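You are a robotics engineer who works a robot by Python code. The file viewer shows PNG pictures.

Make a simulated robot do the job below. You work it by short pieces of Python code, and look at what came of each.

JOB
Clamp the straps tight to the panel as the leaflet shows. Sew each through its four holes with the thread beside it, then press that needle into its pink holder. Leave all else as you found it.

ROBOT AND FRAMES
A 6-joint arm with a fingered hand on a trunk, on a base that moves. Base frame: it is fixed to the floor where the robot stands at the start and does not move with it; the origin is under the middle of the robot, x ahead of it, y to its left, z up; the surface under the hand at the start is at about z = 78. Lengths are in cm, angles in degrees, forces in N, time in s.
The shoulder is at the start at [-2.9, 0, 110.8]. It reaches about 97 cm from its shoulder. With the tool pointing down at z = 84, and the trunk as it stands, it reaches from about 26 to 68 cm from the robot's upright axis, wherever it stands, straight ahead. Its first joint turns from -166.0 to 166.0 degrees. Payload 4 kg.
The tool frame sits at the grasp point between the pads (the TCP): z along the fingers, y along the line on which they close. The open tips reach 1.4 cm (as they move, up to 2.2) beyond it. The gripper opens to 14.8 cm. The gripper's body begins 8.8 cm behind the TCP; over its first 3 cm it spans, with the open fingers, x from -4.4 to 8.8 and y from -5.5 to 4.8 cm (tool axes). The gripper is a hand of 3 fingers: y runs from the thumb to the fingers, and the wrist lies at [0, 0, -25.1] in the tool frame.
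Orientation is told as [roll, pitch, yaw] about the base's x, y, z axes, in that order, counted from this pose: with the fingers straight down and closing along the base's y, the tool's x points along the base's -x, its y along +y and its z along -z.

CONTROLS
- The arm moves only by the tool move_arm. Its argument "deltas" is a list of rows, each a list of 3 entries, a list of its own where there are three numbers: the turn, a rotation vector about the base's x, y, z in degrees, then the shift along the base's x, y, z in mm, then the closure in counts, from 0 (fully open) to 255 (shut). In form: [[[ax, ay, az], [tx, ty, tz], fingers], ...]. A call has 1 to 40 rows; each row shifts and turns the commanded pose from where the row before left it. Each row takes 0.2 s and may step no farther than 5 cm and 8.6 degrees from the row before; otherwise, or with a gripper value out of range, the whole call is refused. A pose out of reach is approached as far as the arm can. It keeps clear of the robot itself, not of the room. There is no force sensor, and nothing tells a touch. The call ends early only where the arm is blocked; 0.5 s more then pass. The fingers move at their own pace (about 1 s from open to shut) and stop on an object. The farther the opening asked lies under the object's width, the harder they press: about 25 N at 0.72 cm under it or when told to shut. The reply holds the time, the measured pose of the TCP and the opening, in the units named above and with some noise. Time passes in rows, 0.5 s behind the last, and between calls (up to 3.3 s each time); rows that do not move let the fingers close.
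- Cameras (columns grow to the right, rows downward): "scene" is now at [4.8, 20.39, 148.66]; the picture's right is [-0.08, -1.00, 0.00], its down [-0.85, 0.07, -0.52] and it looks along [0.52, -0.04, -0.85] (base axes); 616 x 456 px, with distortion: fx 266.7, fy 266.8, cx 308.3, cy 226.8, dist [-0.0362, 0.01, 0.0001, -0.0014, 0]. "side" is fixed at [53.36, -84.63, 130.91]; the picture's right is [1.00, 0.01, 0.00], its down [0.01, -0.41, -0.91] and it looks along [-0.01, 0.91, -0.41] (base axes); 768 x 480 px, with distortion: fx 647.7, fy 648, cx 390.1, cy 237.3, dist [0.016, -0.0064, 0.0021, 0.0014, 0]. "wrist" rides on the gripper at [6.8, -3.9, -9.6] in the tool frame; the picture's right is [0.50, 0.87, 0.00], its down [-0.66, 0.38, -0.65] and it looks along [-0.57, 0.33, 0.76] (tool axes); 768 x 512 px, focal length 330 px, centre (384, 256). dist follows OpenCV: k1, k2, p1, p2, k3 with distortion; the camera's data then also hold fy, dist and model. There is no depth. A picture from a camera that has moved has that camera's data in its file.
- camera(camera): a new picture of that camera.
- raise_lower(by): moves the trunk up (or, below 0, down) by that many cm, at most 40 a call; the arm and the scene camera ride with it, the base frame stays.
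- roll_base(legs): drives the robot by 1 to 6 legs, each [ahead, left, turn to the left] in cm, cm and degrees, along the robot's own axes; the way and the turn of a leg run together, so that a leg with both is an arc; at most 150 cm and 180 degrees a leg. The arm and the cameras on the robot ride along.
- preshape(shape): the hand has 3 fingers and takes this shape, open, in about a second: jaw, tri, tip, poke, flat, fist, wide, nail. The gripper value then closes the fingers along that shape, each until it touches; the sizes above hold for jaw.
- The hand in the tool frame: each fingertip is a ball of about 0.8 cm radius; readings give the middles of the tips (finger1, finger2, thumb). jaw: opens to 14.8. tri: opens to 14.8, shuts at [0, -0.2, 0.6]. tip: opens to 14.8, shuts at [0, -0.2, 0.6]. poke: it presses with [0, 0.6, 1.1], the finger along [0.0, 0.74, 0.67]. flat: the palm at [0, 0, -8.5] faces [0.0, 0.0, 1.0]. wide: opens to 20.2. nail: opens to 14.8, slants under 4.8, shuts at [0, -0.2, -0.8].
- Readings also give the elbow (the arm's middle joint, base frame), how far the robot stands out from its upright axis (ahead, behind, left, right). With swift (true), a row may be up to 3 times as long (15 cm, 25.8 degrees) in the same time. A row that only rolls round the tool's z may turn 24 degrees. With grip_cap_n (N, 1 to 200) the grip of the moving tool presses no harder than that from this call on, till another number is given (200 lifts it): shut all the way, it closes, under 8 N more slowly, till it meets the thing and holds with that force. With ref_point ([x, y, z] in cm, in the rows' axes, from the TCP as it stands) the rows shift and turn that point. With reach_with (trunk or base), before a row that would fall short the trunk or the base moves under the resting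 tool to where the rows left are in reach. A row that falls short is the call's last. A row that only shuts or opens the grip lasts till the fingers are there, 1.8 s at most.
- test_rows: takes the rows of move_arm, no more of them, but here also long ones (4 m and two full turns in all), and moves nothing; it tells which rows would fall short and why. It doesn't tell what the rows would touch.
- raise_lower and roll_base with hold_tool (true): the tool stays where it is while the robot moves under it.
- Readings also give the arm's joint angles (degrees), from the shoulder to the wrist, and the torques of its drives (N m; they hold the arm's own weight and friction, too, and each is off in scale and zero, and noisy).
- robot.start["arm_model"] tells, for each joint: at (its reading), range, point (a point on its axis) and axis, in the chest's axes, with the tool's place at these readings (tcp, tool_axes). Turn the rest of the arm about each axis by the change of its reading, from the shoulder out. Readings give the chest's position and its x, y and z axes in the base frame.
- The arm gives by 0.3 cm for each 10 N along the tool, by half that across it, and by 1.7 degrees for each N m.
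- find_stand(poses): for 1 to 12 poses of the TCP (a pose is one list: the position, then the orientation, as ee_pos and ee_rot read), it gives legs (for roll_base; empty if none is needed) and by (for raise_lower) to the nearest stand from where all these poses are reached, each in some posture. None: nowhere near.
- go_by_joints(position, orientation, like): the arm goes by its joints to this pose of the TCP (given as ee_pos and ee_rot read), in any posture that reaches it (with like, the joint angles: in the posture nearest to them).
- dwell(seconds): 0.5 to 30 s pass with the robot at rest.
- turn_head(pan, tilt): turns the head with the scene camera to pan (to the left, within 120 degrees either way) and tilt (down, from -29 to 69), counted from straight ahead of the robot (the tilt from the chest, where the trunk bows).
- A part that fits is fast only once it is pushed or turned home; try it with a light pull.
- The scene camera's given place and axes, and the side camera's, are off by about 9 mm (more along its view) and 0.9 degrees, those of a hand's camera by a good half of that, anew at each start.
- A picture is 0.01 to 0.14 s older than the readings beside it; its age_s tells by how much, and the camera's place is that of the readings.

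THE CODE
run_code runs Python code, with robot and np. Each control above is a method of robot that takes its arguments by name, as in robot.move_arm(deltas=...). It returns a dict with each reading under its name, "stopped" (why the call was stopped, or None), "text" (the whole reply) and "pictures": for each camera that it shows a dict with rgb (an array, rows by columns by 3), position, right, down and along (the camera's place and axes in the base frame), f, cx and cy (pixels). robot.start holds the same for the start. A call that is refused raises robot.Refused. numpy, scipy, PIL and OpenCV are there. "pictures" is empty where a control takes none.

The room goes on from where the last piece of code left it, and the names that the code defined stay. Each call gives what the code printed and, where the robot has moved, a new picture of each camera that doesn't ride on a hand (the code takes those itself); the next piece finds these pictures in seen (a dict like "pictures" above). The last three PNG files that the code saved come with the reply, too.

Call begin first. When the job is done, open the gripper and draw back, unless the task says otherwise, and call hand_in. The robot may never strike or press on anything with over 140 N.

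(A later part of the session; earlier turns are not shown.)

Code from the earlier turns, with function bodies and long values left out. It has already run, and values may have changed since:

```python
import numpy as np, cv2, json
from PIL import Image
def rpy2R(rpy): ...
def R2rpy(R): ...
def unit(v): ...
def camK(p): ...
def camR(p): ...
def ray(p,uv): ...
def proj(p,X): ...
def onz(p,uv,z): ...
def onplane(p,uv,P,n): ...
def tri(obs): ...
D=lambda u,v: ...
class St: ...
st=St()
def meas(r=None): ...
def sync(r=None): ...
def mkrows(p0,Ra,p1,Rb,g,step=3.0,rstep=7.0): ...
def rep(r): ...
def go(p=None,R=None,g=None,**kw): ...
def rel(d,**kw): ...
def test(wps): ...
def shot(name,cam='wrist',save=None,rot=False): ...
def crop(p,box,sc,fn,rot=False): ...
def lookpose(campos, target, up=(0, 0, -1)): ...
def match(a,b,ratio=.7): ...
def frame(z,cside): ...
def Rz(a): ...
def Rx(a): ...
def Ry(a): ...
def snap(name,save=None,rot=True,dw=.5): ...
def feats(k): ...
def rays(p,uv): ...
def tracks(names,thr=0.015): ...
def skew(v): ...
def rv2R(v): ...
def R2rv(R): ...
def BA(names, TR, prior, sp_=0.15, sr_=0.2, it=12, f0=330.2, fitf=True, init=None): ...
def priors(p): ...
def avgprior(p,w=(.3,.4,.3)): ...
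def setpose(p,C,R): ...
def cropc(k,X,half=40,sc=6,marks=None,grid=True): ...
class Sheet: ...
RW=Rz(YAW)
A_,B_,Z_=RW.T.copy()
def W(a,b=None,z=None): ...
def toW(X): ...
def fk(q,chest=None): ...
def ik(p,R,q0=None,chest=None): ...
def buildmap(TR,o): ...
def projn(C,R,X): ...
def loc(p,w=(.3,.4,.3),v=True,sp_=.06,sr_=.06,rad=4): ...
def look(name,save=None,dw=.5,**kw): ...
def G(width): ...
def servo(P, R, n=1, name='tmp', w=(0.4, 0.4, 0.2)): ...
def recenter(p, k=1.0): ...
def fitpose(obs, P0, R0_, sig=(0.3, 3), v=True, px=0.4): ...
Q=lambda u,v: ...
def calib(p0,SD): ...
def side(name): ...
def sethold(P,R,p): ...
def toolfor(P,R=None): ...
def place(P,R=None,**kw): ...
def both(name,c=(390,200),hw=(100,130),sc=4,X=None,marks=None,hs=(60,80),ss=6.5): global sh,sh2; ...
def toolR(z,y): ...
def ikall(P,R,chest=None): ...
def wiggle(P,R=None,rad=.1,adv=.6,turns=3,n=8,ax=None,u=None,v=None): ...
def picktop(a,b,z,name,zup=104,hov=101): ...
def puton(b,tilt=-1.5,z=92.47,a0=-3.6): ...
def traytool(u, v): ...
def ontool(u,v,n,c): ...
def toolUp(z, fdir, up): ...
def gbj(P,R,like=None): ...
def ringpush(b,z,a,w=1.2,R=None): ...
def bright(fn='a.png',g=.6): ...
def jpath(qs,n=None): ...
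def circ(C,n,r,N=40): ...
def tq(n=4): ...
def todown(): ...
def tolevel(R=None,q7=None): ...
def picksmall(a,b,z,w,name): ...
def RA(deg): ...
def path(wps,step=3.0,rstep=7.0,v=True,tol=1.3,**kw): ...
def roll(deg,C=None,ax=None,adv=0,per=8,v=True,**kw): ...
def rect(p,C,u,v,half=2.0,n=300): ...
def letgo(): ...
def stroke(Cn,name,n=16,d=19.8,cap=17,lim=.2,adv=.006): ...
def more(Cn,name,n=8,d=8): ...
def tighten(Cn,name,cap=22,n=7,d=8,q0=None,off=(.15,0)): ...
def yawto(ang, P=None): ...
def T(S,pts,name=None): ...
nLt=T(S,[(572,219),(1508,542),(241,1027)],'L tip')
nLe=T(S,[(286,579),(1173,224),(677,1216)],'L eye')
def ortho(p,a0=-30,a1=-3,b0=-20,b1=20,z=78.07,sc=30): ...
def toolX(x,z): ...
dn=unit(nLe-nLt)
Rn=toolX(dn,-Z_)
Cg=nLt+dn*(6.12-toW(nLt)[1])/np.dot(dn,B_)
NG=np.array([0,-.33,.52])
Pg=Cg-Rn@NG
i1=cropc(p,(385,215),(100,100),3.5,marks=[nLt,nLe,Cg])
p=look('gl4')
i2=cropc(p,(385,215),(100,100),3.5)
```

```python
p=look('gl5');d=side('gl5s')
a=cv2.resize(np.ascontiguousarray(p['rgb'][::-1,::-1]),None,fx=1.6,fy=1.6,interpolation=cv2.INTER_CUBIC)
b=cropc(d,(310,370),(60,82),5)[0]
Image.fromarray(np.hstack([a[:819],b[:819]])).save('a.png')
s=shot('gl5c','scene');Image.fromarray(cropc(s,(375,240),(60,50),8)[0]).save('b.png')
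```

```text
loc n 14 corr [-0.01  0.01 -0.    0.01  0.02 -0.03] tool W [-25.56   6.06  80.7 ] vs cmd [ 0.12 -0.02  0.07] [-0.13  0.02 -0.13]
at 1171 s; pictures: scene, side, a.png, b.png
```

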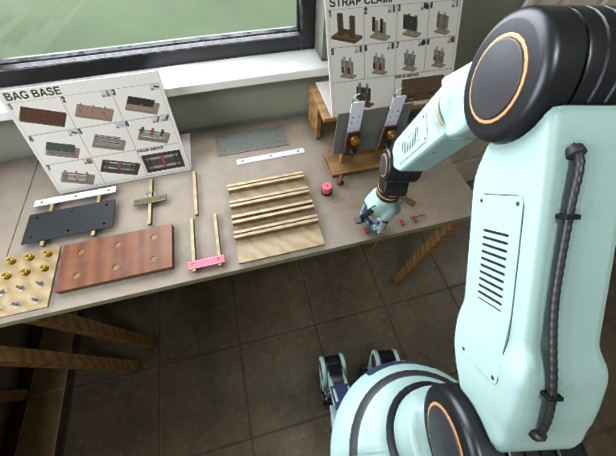

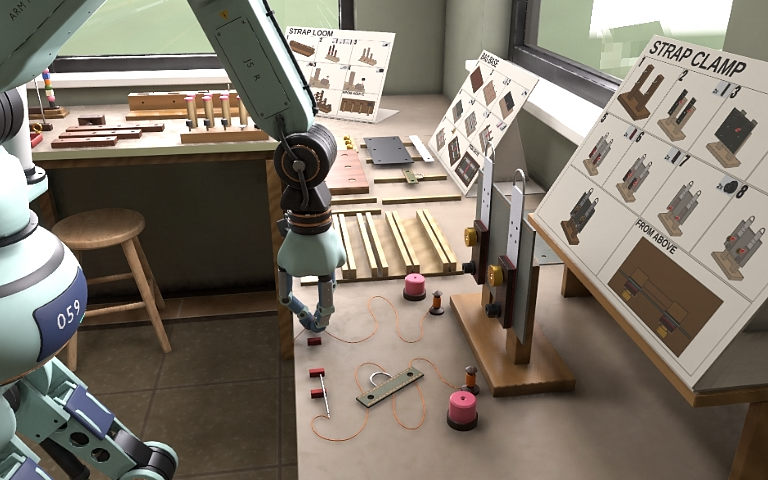

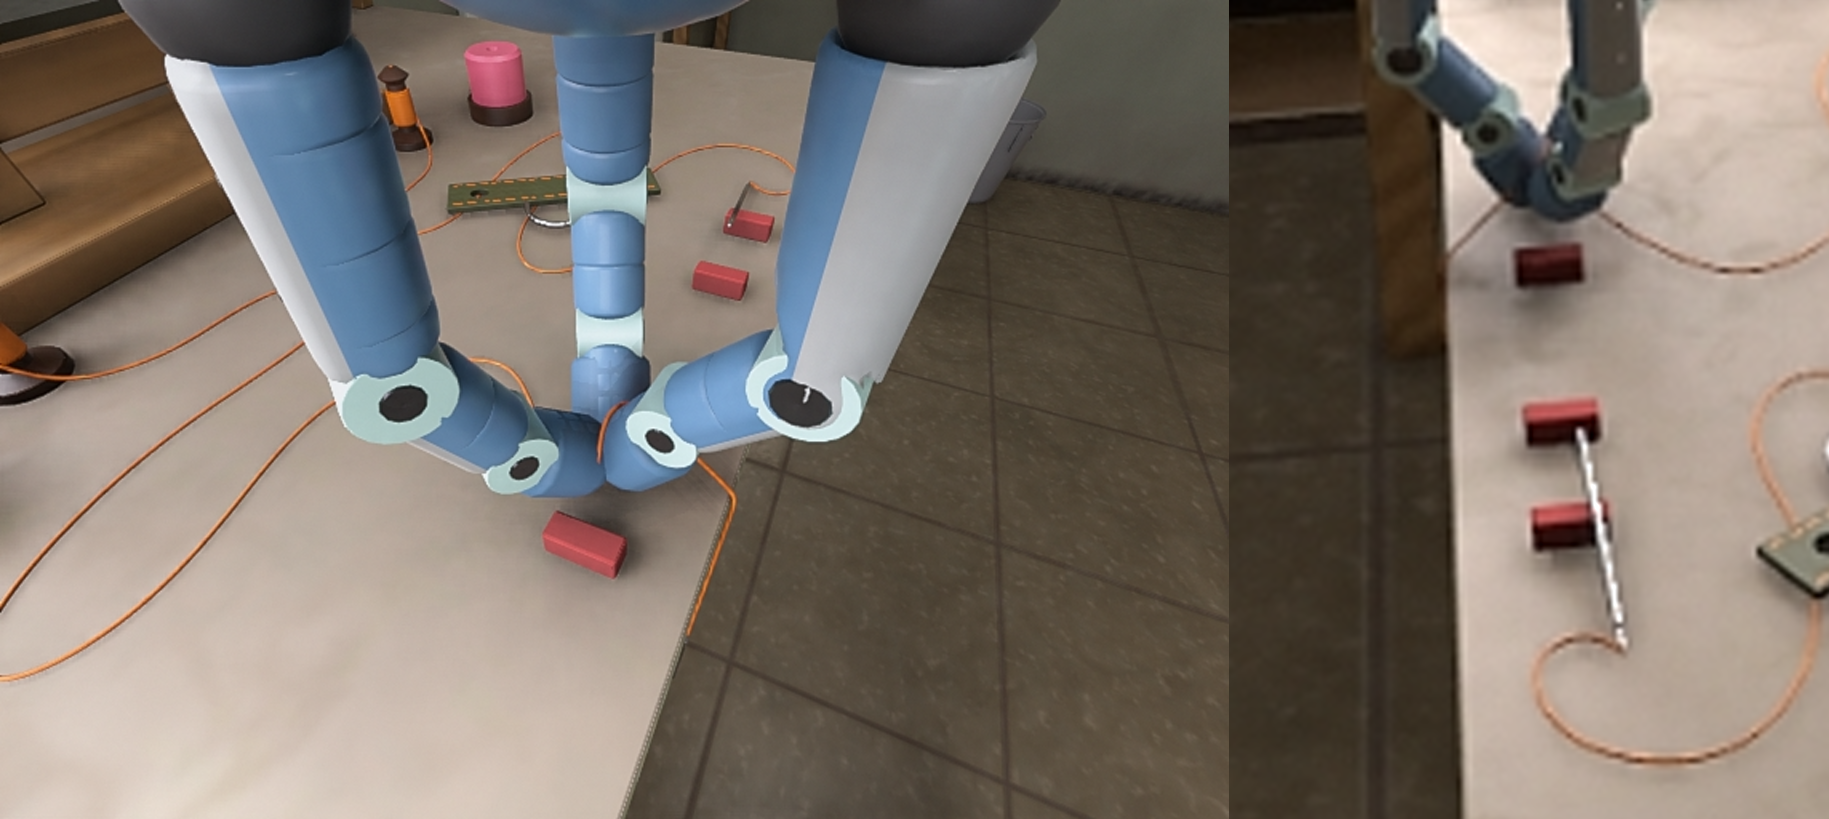

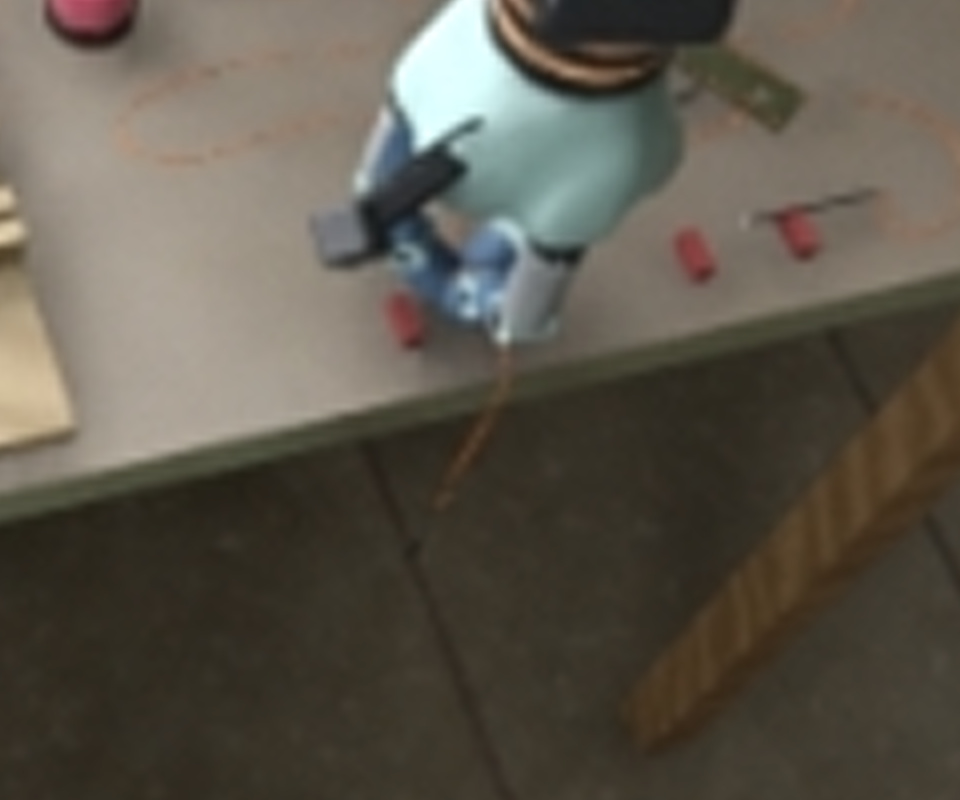

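```python
path([(W(-28,6,86),None),(W(-31.5,6,94),None)],step=.6,v=False)
p=look('rc1');i1=np.ascontiguousarray(p['rgb'][::-1,::-1])
go(W(-31.5,6,103),step=.6,v=False)
p=look('rc2');i2=np.ascontiguousarray(p['rgb'][::-1,::-1])
Image.fromarray(np.hstack([i1,i2])).save('a.png')
```

```text
loc n 10 corr [ 0.01 -0.01  0.01 -0.03 -0.01 -0.01] tool W [-31.44   5.92  94.05] vs cmd [ 0.06 -0.08  0.05] [-0.14  0.   -0.12]
loc n 16 corr [ 0.01 -0.03 -0.03 -0.04 -0.01  0.01] tool W [-31.57   5.95 103.01] vs cmd [-0.07 -0.05  0.01] [-0.14 -0.   -0.12]
at 1181 s; pictures: scene, side, a.png
```

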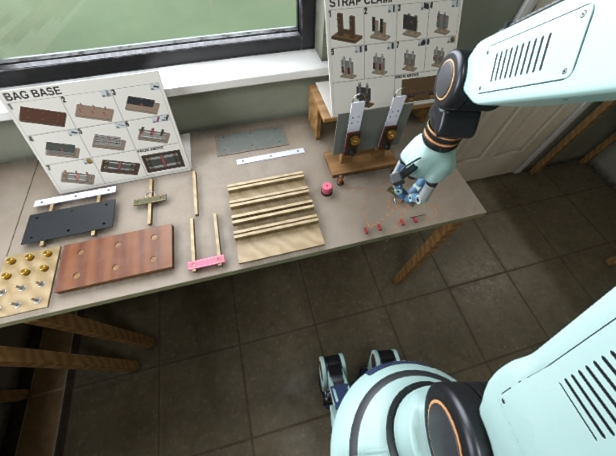

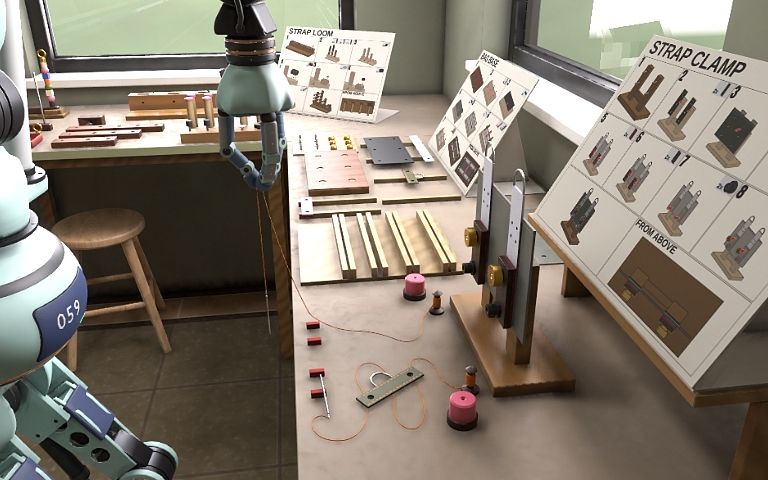

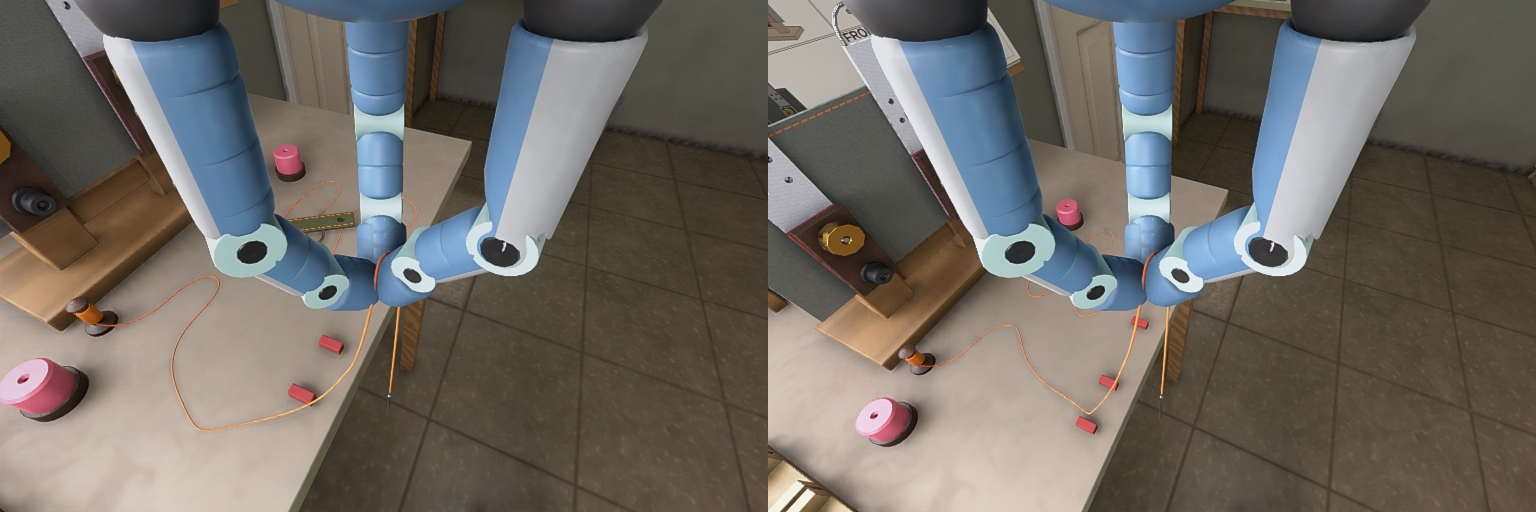

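```python
path([(W(-31.5,6,108),None),(W(-18,2,108),None)],step=.5,v=False)
robot.dwell(seconds=2)
p=look('rc3');d=side('rc3s')
S=Sheet([cropc(p,W(-18,2,86),(70,70),5),cropc(d,W(-18,2,86),(70,70),5)],'a.png')
```

```text
loc n 28 corr [ 0.   -0.01 -0.02 -0.02  0.01  0.01] tool W [-18.03   1.91 108.06] vs cmd [-0.03 -0.09  0.06] [-0.14  0.03 -0.13]
at 1192 s; pictures: scene, side, a.png
```

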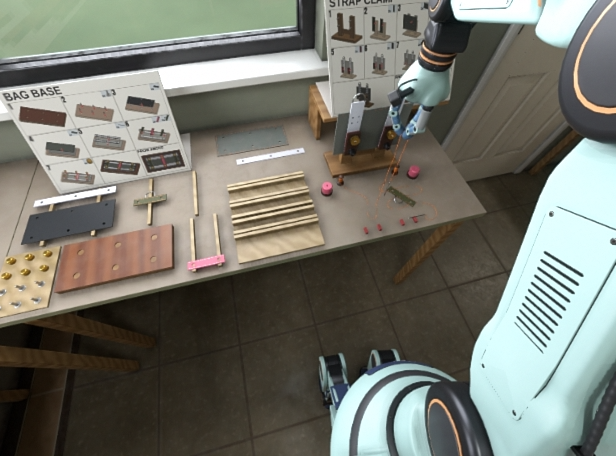

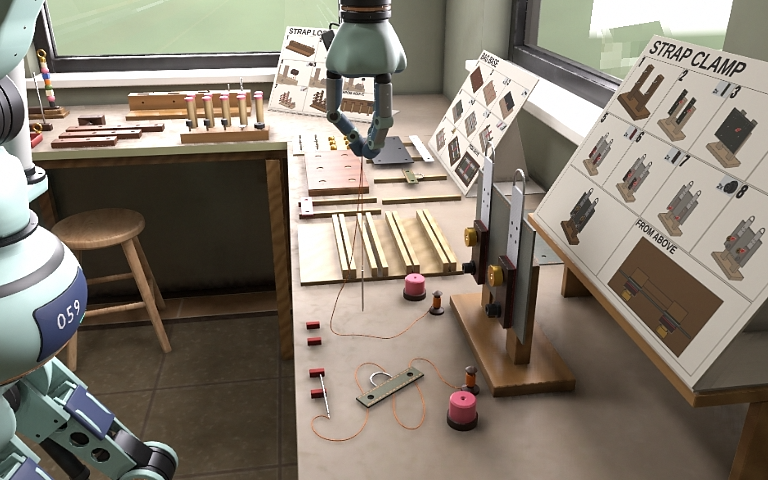

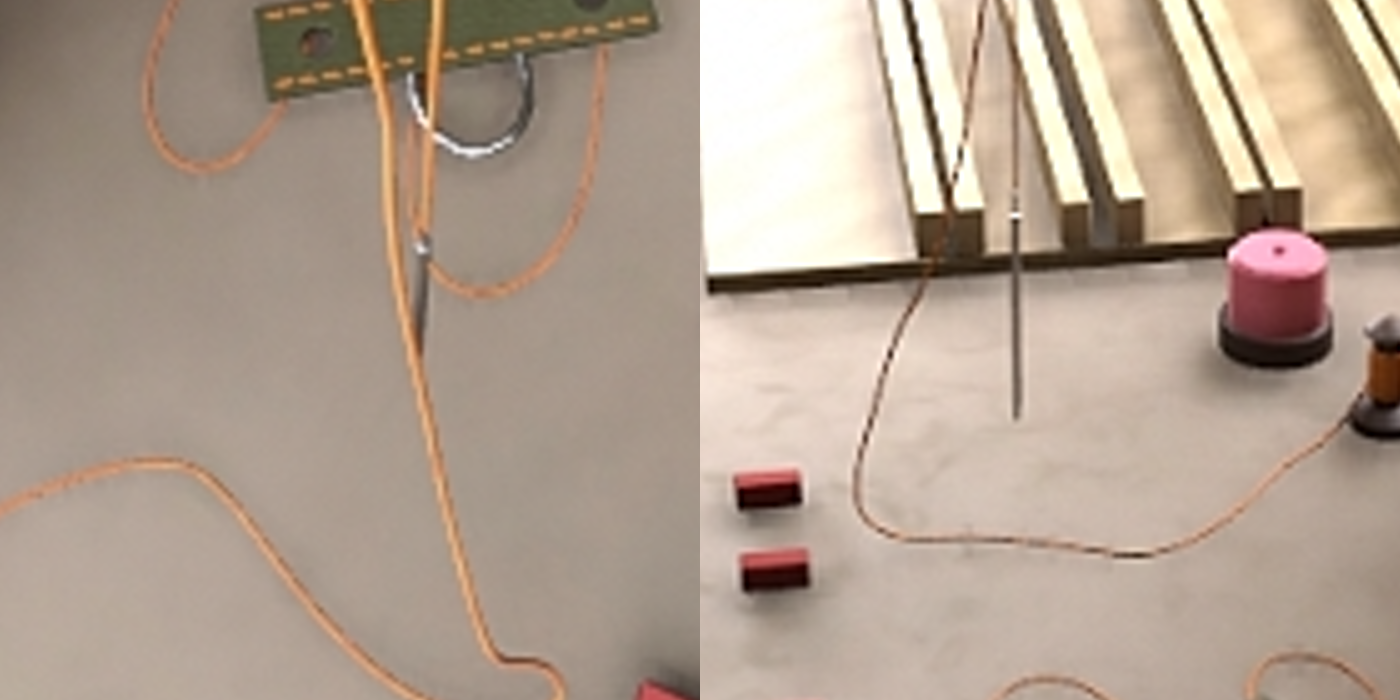

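```python
X,e=tri([S(423,240),S(1015,205)]);print(toW(X),e);Xt=onplane(*S(1017,419),X,B_);print(toW(Xt))
hang=X-st.p;print(hang@RW)
path([(W(-18,12,118),None),(W(-18,20,121),None),(W(-19,21,106.5),None),(W(-17,4,106.5),None)],step=.8,v=False)
robot.dwell(seconds=2)
p=look('rc4');d=side('rc4s')
S=Sheet([cropc(p,W(-18,6,82),(100,100),3.5),cropc(d,W(-18,6,84),(100,100),3.5)],'a.png')
```

```text
[-19.     1.18  90.99] [array([-0.4, -0.2]), array([ 0.3, -0. ])]
[-19.07   1.18  84.32]
[ -1.    -0.82 -17.01]
loc n 19 corr [ 0.03 -0.06  0.06 -0.05 -0.02 -0.02] tool W [-16.93   3.84 106.67] vs cmd [ 0.07 -0.16  0.17] [-0.15  0.   -0.13]
at 1210 s; pictures: scene, side, a.png
```

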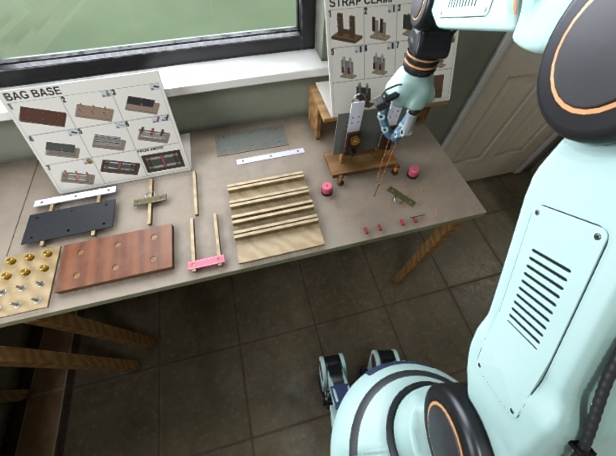

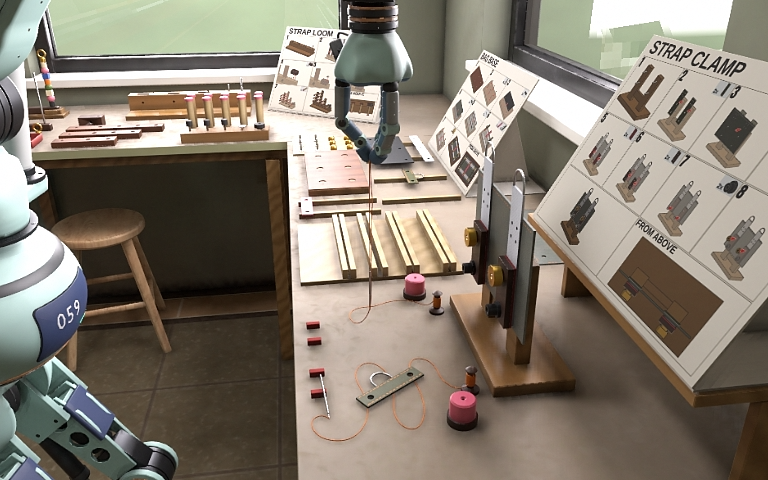

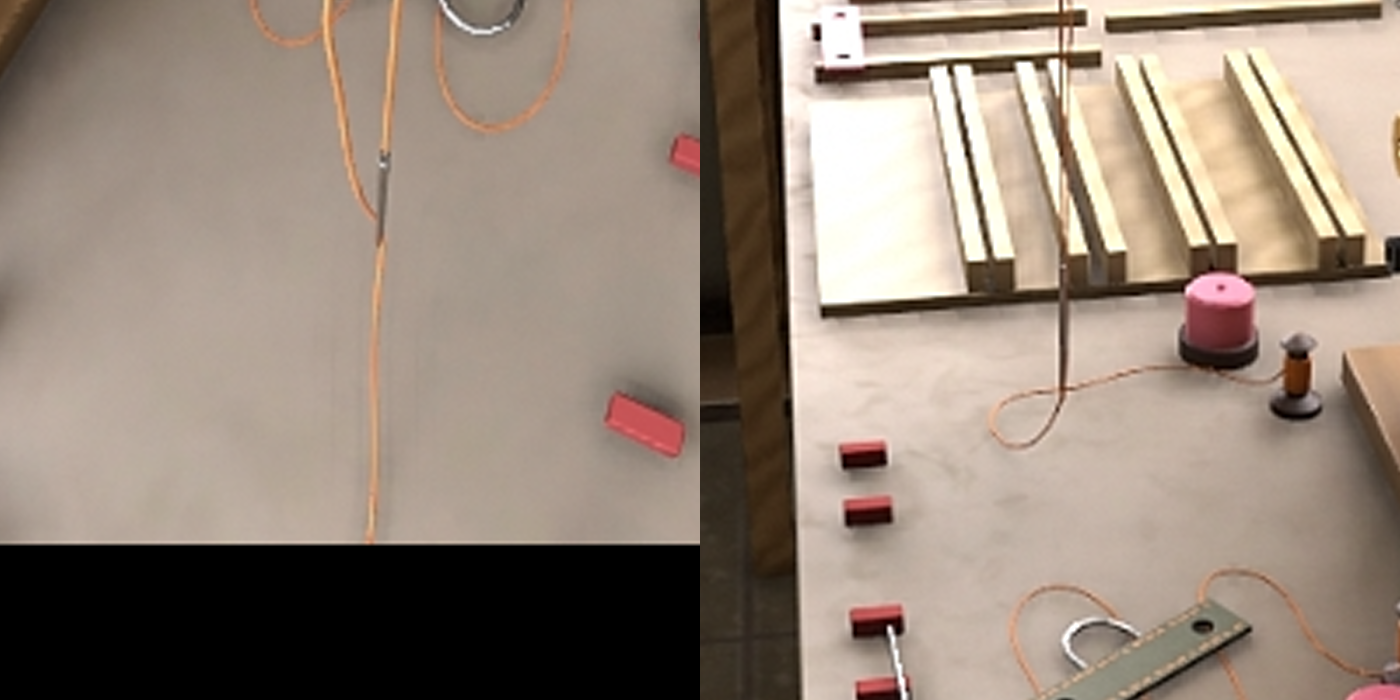

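```python
a0,b0=-15.0,2.0
w=[(W(a0,b0,105),None),(W(a0,b0,102.3),None)]
path(w,step=.4,v=False);robot.dwell(seconds=2)
w=[(W(a0,b0+.3,101.7),None)]
for th in range(10,91,10):
    t=np.radians(th);w.append((W(a0,b0+7.1*np.sin(t)+1.5,101.7-7.1*(1-np.cos(t))-.15),None))
path(w,step=.35,v=False)
p=look('rc5');d=side('rc5s')
S=Sheet([cropc(p,W(-16,6,79),(100,100),3.5),cropc(d,W(-16,6,84),(100,100),3.5)],'a.png')
```

```text
loc n 16 corr [-0.   -0.04  0.01 -0.03  0.01 -0.  ] tool W [-14.94  10.47  94.56] vs cmd [ 0.06 -0.13  0.11] [-0.12  0.01 -0.11]
at 1226 s; pictures: scene, side, a.png
```

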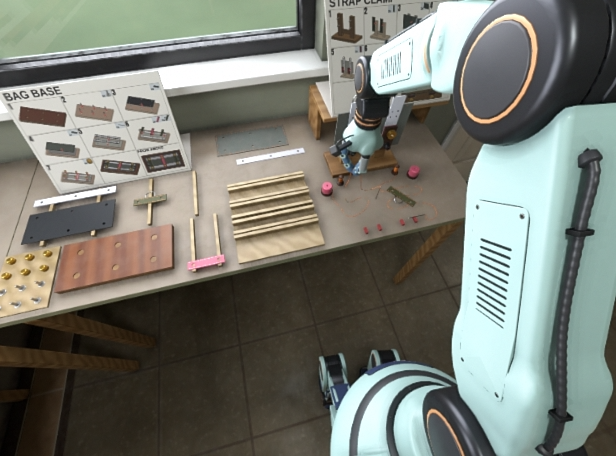

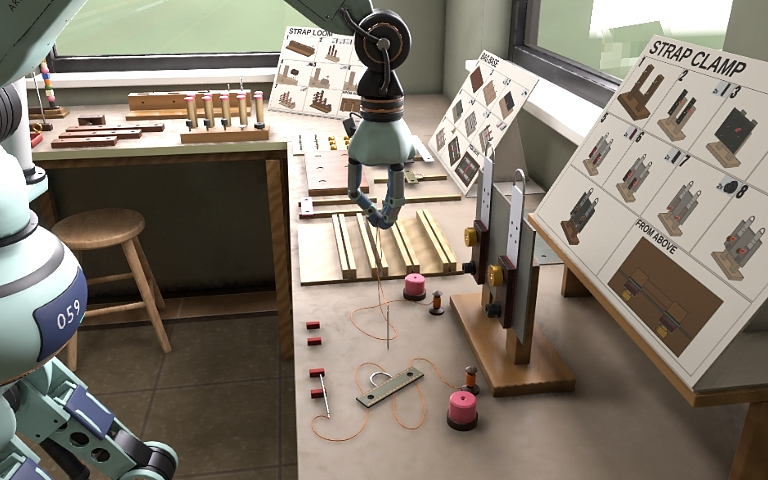

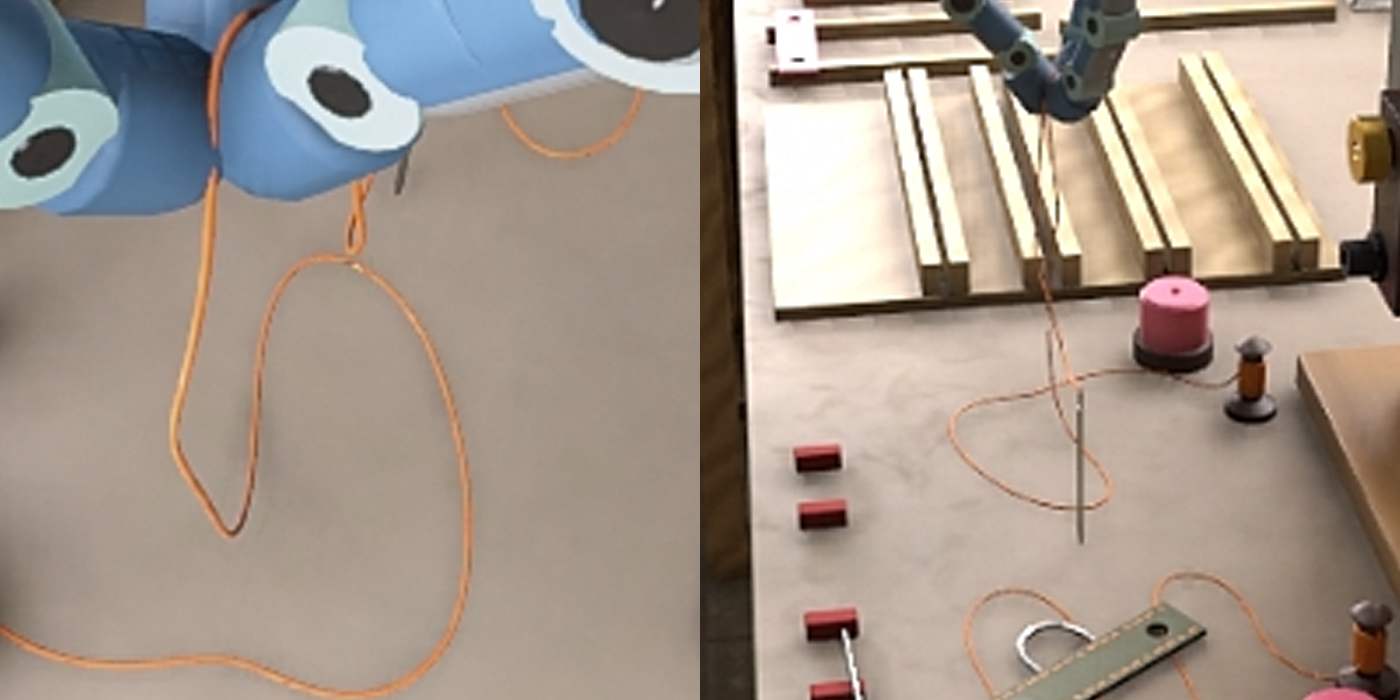

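```python
robot.dwell(seconds=2)
p=look('rc6');d=side('rc6s');s=shot('rc6c','scene')
S=Sheet([cropc(p,W(-16,1.2,82),(60,60),6),cropc(d,W(-16,1.2,84),(60,60),6)],'a.png')
```

```text
loc n 13 corr [-0.01 -0.04  0.01 -0.02  0.01 -0.01] tool W [-14.94  10.47  94.57] vs cmd [ 0.06 -0.13  0.12] [-0.12  0.01 -0.12]
at 1233 s; pictures: scene, side, a.png
```

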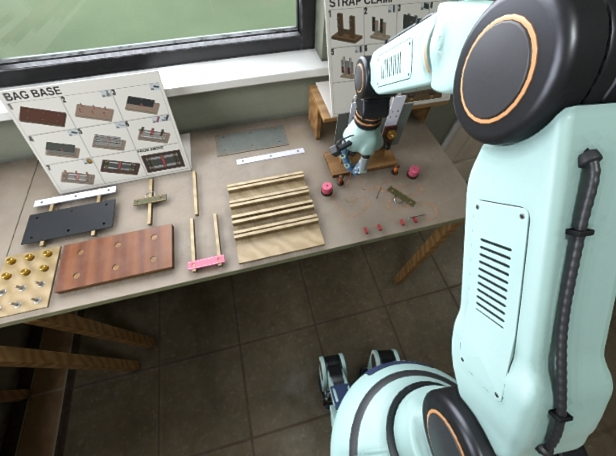

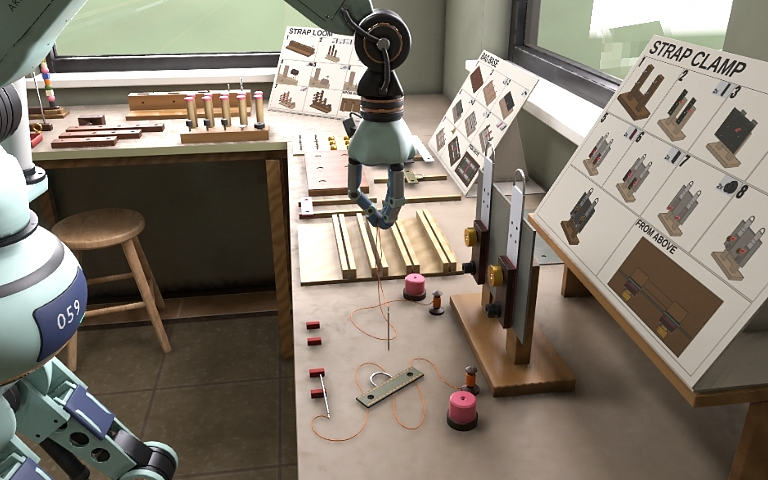

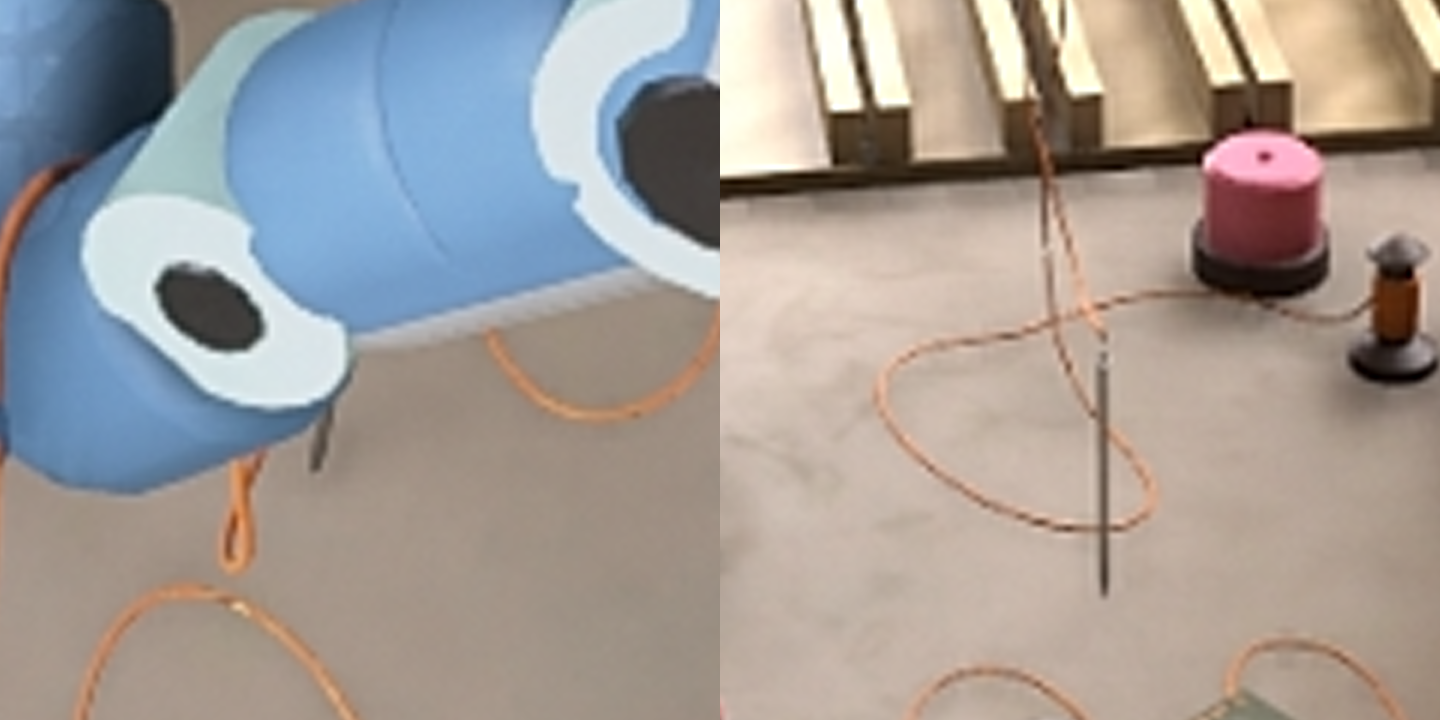

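```python
path([(W(-12.5,9.5,90),None),(W(-12,8.5,85),None)],step=.4,v=False)
d=side('rc7s');i0=cropc(d,W(-14,5,83),(60,60),5)
for w_ in (2,4,6,8): go(g=G(w_),v=False)
robot.dwell(seconds=1)
p=look('rc8');d=side('rc8s')
S=Sheet([i0,cropc(d,W(-14,5,83),(60,60),5),cropc(p,(384,256),(200,200),1.5)],'a.png')
```

```text
loc n 0 corr [0. 0. 0. 0. 0. 0.] tool W [-11.84   8.37  85.07] vs cmd [ 0.16 -0.13  0.07] [-0.09  0.02 -0.14]
at 1248 s; pictures: scene, side, a.png
```

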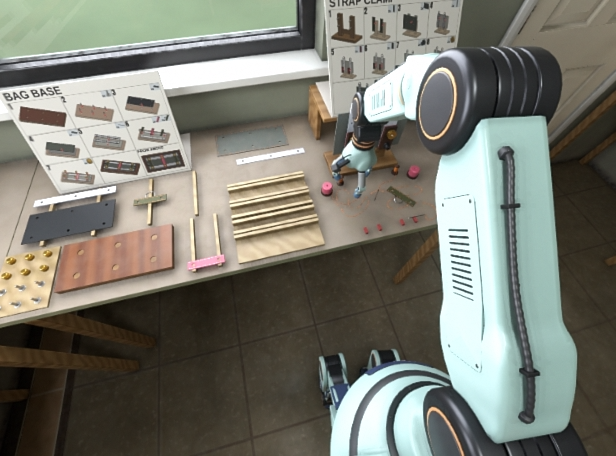

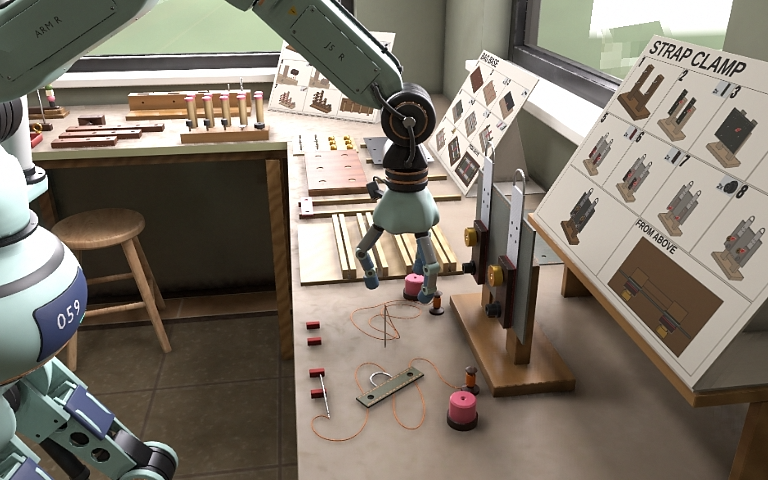

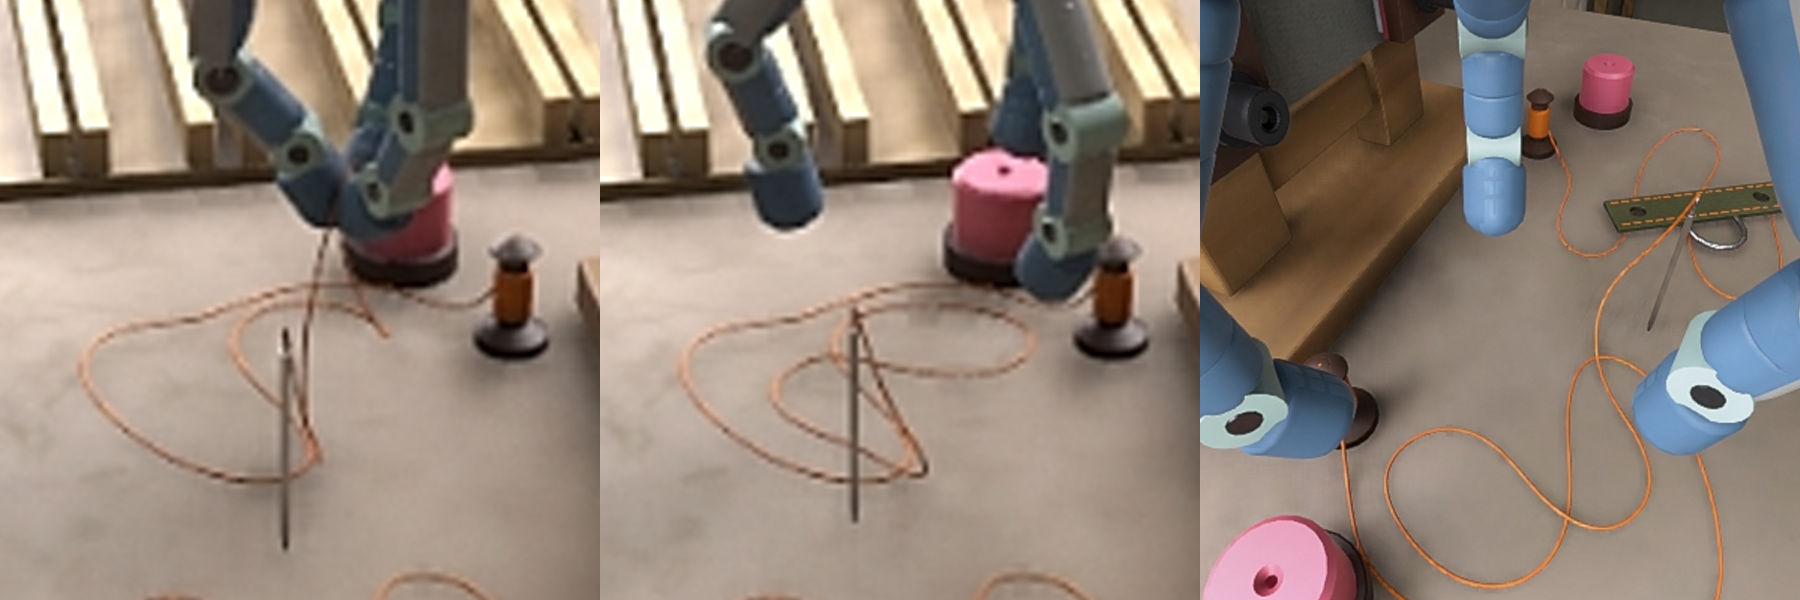

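```python
go(W(-13,8,92),v=False);go(W(-16,2,90),v=False)
p=look('st1');d=side('st1s');robot.dwell(seconds=10);p2=look('st2');d2=side('st2s')
C=W(-16.5,2,82)
S=Sheet([cropc(p,C,(55,55),6),cropc(d,C,(55,55),6),cropc(p2,C,(55,55),6),cropc(d2,C,(55,55),6)],'a.png',cols=2)
```

```text
loc n 9 corr [ 0.04 -0.    0.02 -0.03 -0.01  0.02] tool W [-15.98   1.88  90.04] vs cmd [ 0.02 -0.12  0.04] [-0.14 -0.01 -0.08]
loc n 10 corr [ 0.02 -0.    0.02 -0.03  0.    0.01] tool W [-16.     1.88  90.03] vs cmd [-0.   -0.12  0.03] [-0.14  0.   -0.08]
at 1266 s; pictures: scene, side, a.png
```

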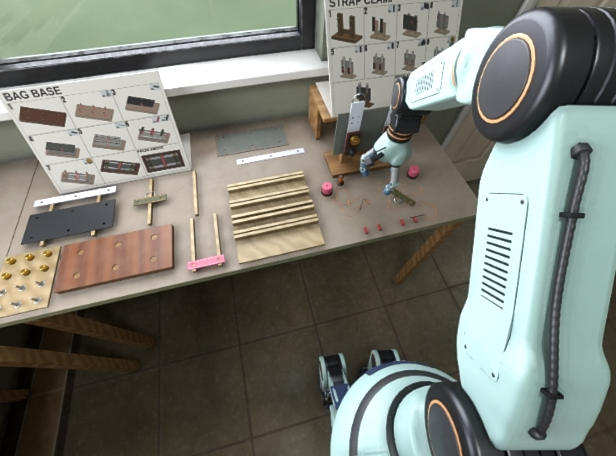

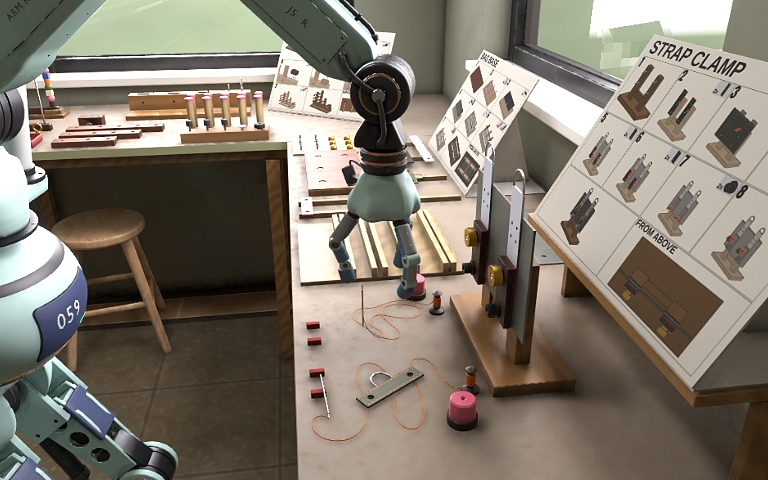

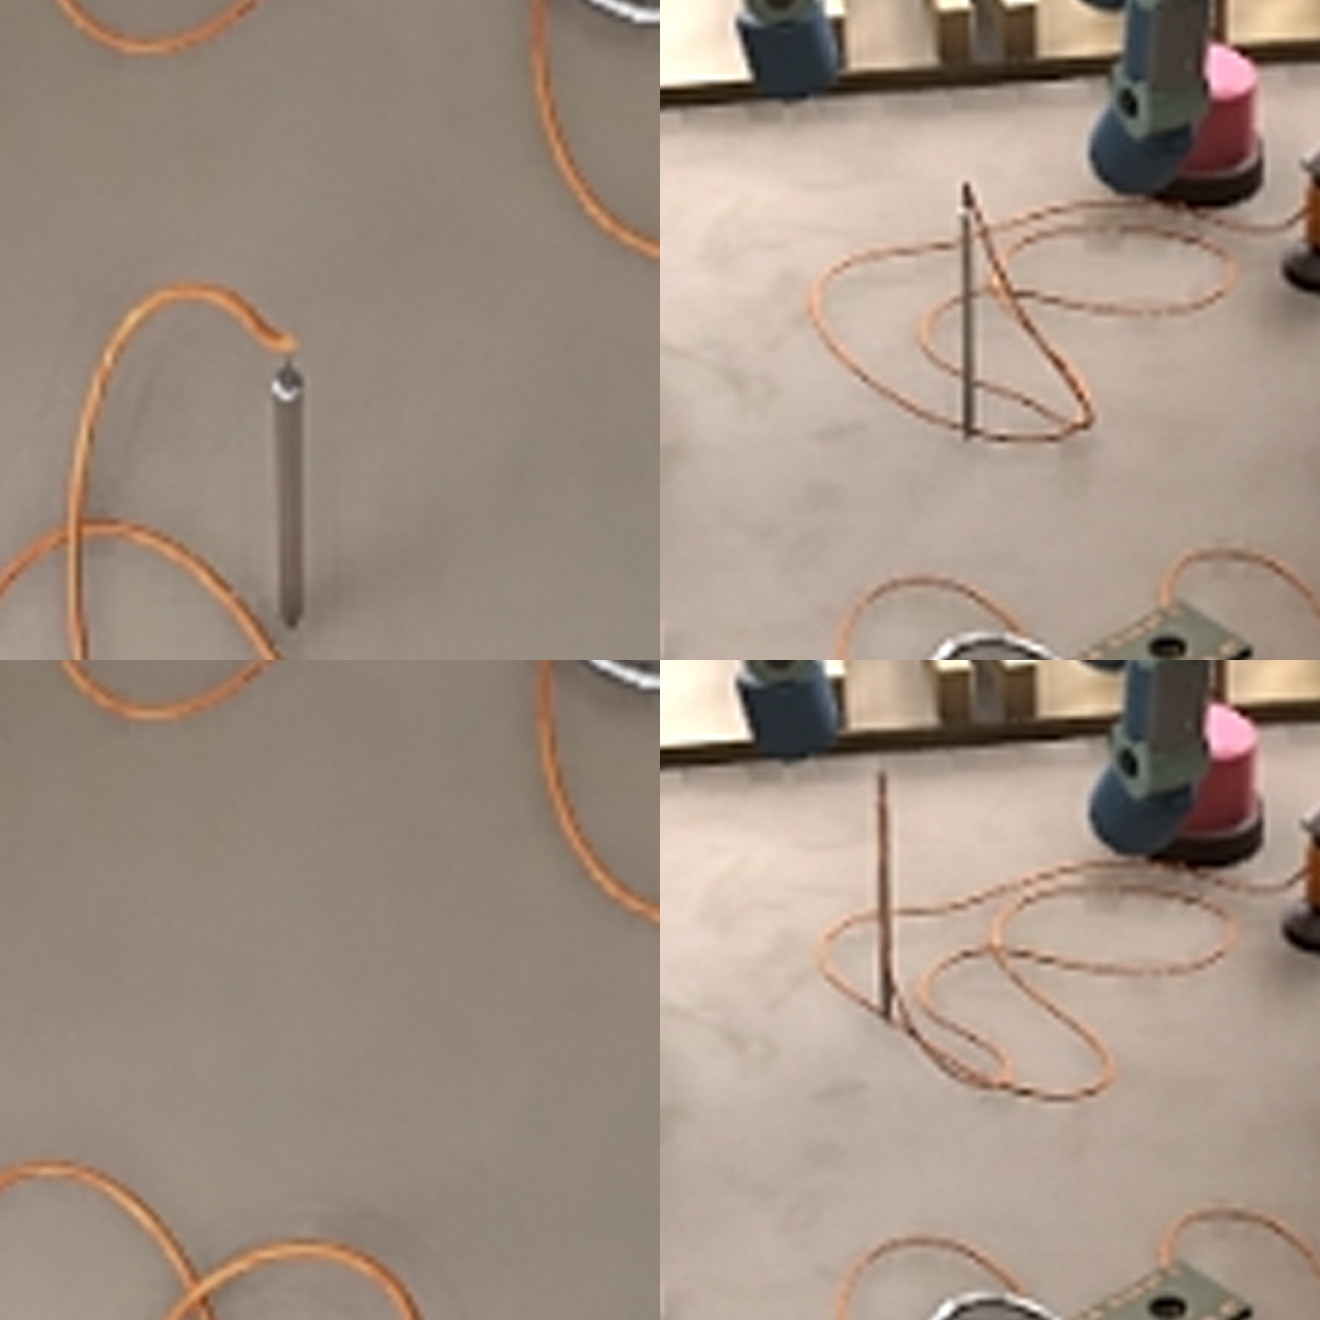

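```python
ims=[]
for i in range(4):
    d=side('st3s%d'%i);ims.append(cropc(d,W(-19,8,81),(55,55),5));r=robot.dwell(seconds=.5);print(r['t'])
S=Sheet(ims,'a.png',cols=2)
```

```text
1270.3
1271.1
1271.9
1272.7
at 1273 s; pictures: scene, side, a.png
```

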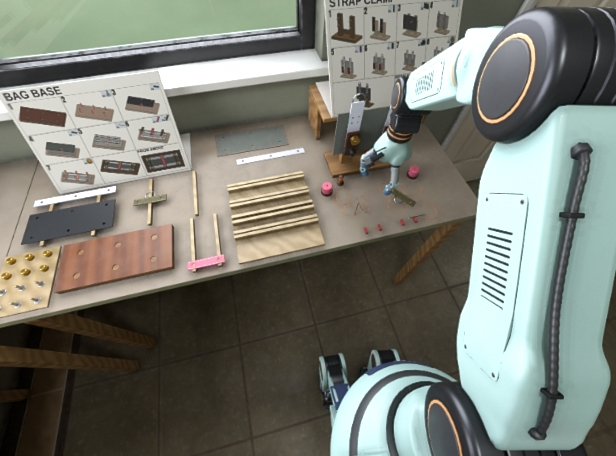

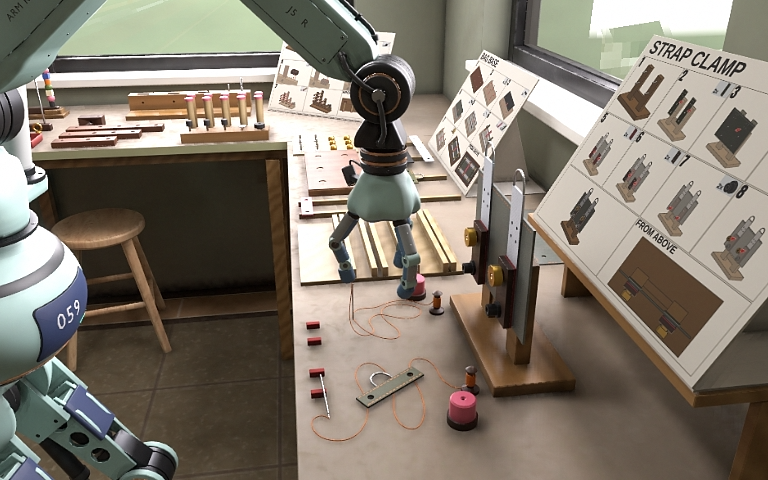

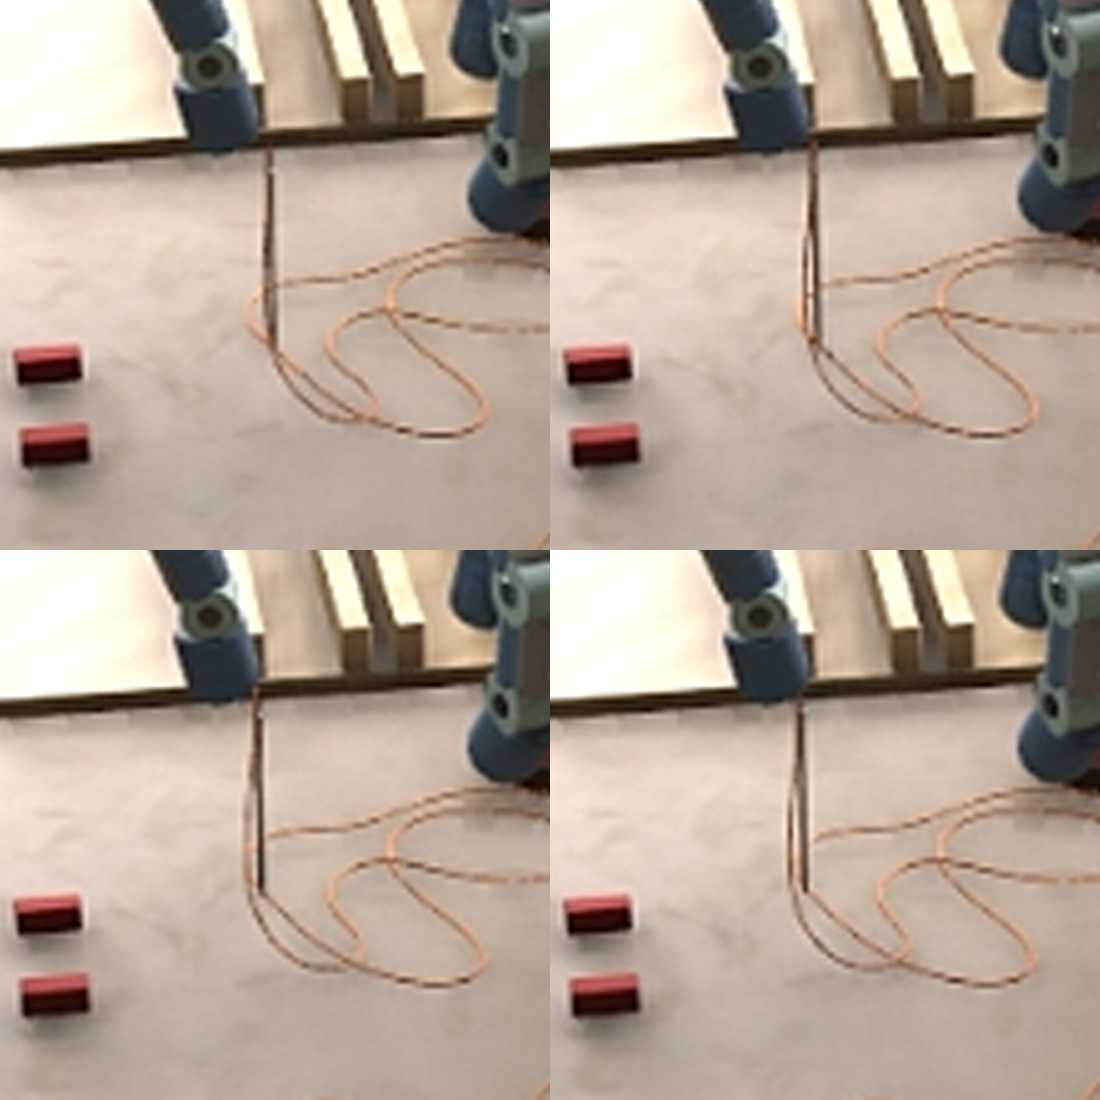

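```python
X=onplane(*S(806,890),W(0,0,78),Z_);X0=onplane(*S(274,350),W(0,0,78),Z_);vv=(X-X0)/2.4;print(toW(X),vv@RW)
Pn=X+vv*7;Pn[2]=88
path([(Pn+[0,0,2],None,G(5)),(Pn,None)],v=False)
ims=[];tt=[]
for i in range(2):
    r=robot.dwell(seconds=.6);st.last=r;p=loc(shot('st4%d'%i),v=False);tt.append(r['t']);ims.append(cropc(p,Pn-[0,0,6.5],(70,70),5))
S=Sheet(ims,'a.png');print(tt,toW(Pn))
```

```text
[-19.51   9.22  78.  ] [-0.2   0.27  0.  ]
[1278.5, 1279.6] [-20.93  11.15  88.  ]
at 1280 s; pictures: scene, side, a.png
```

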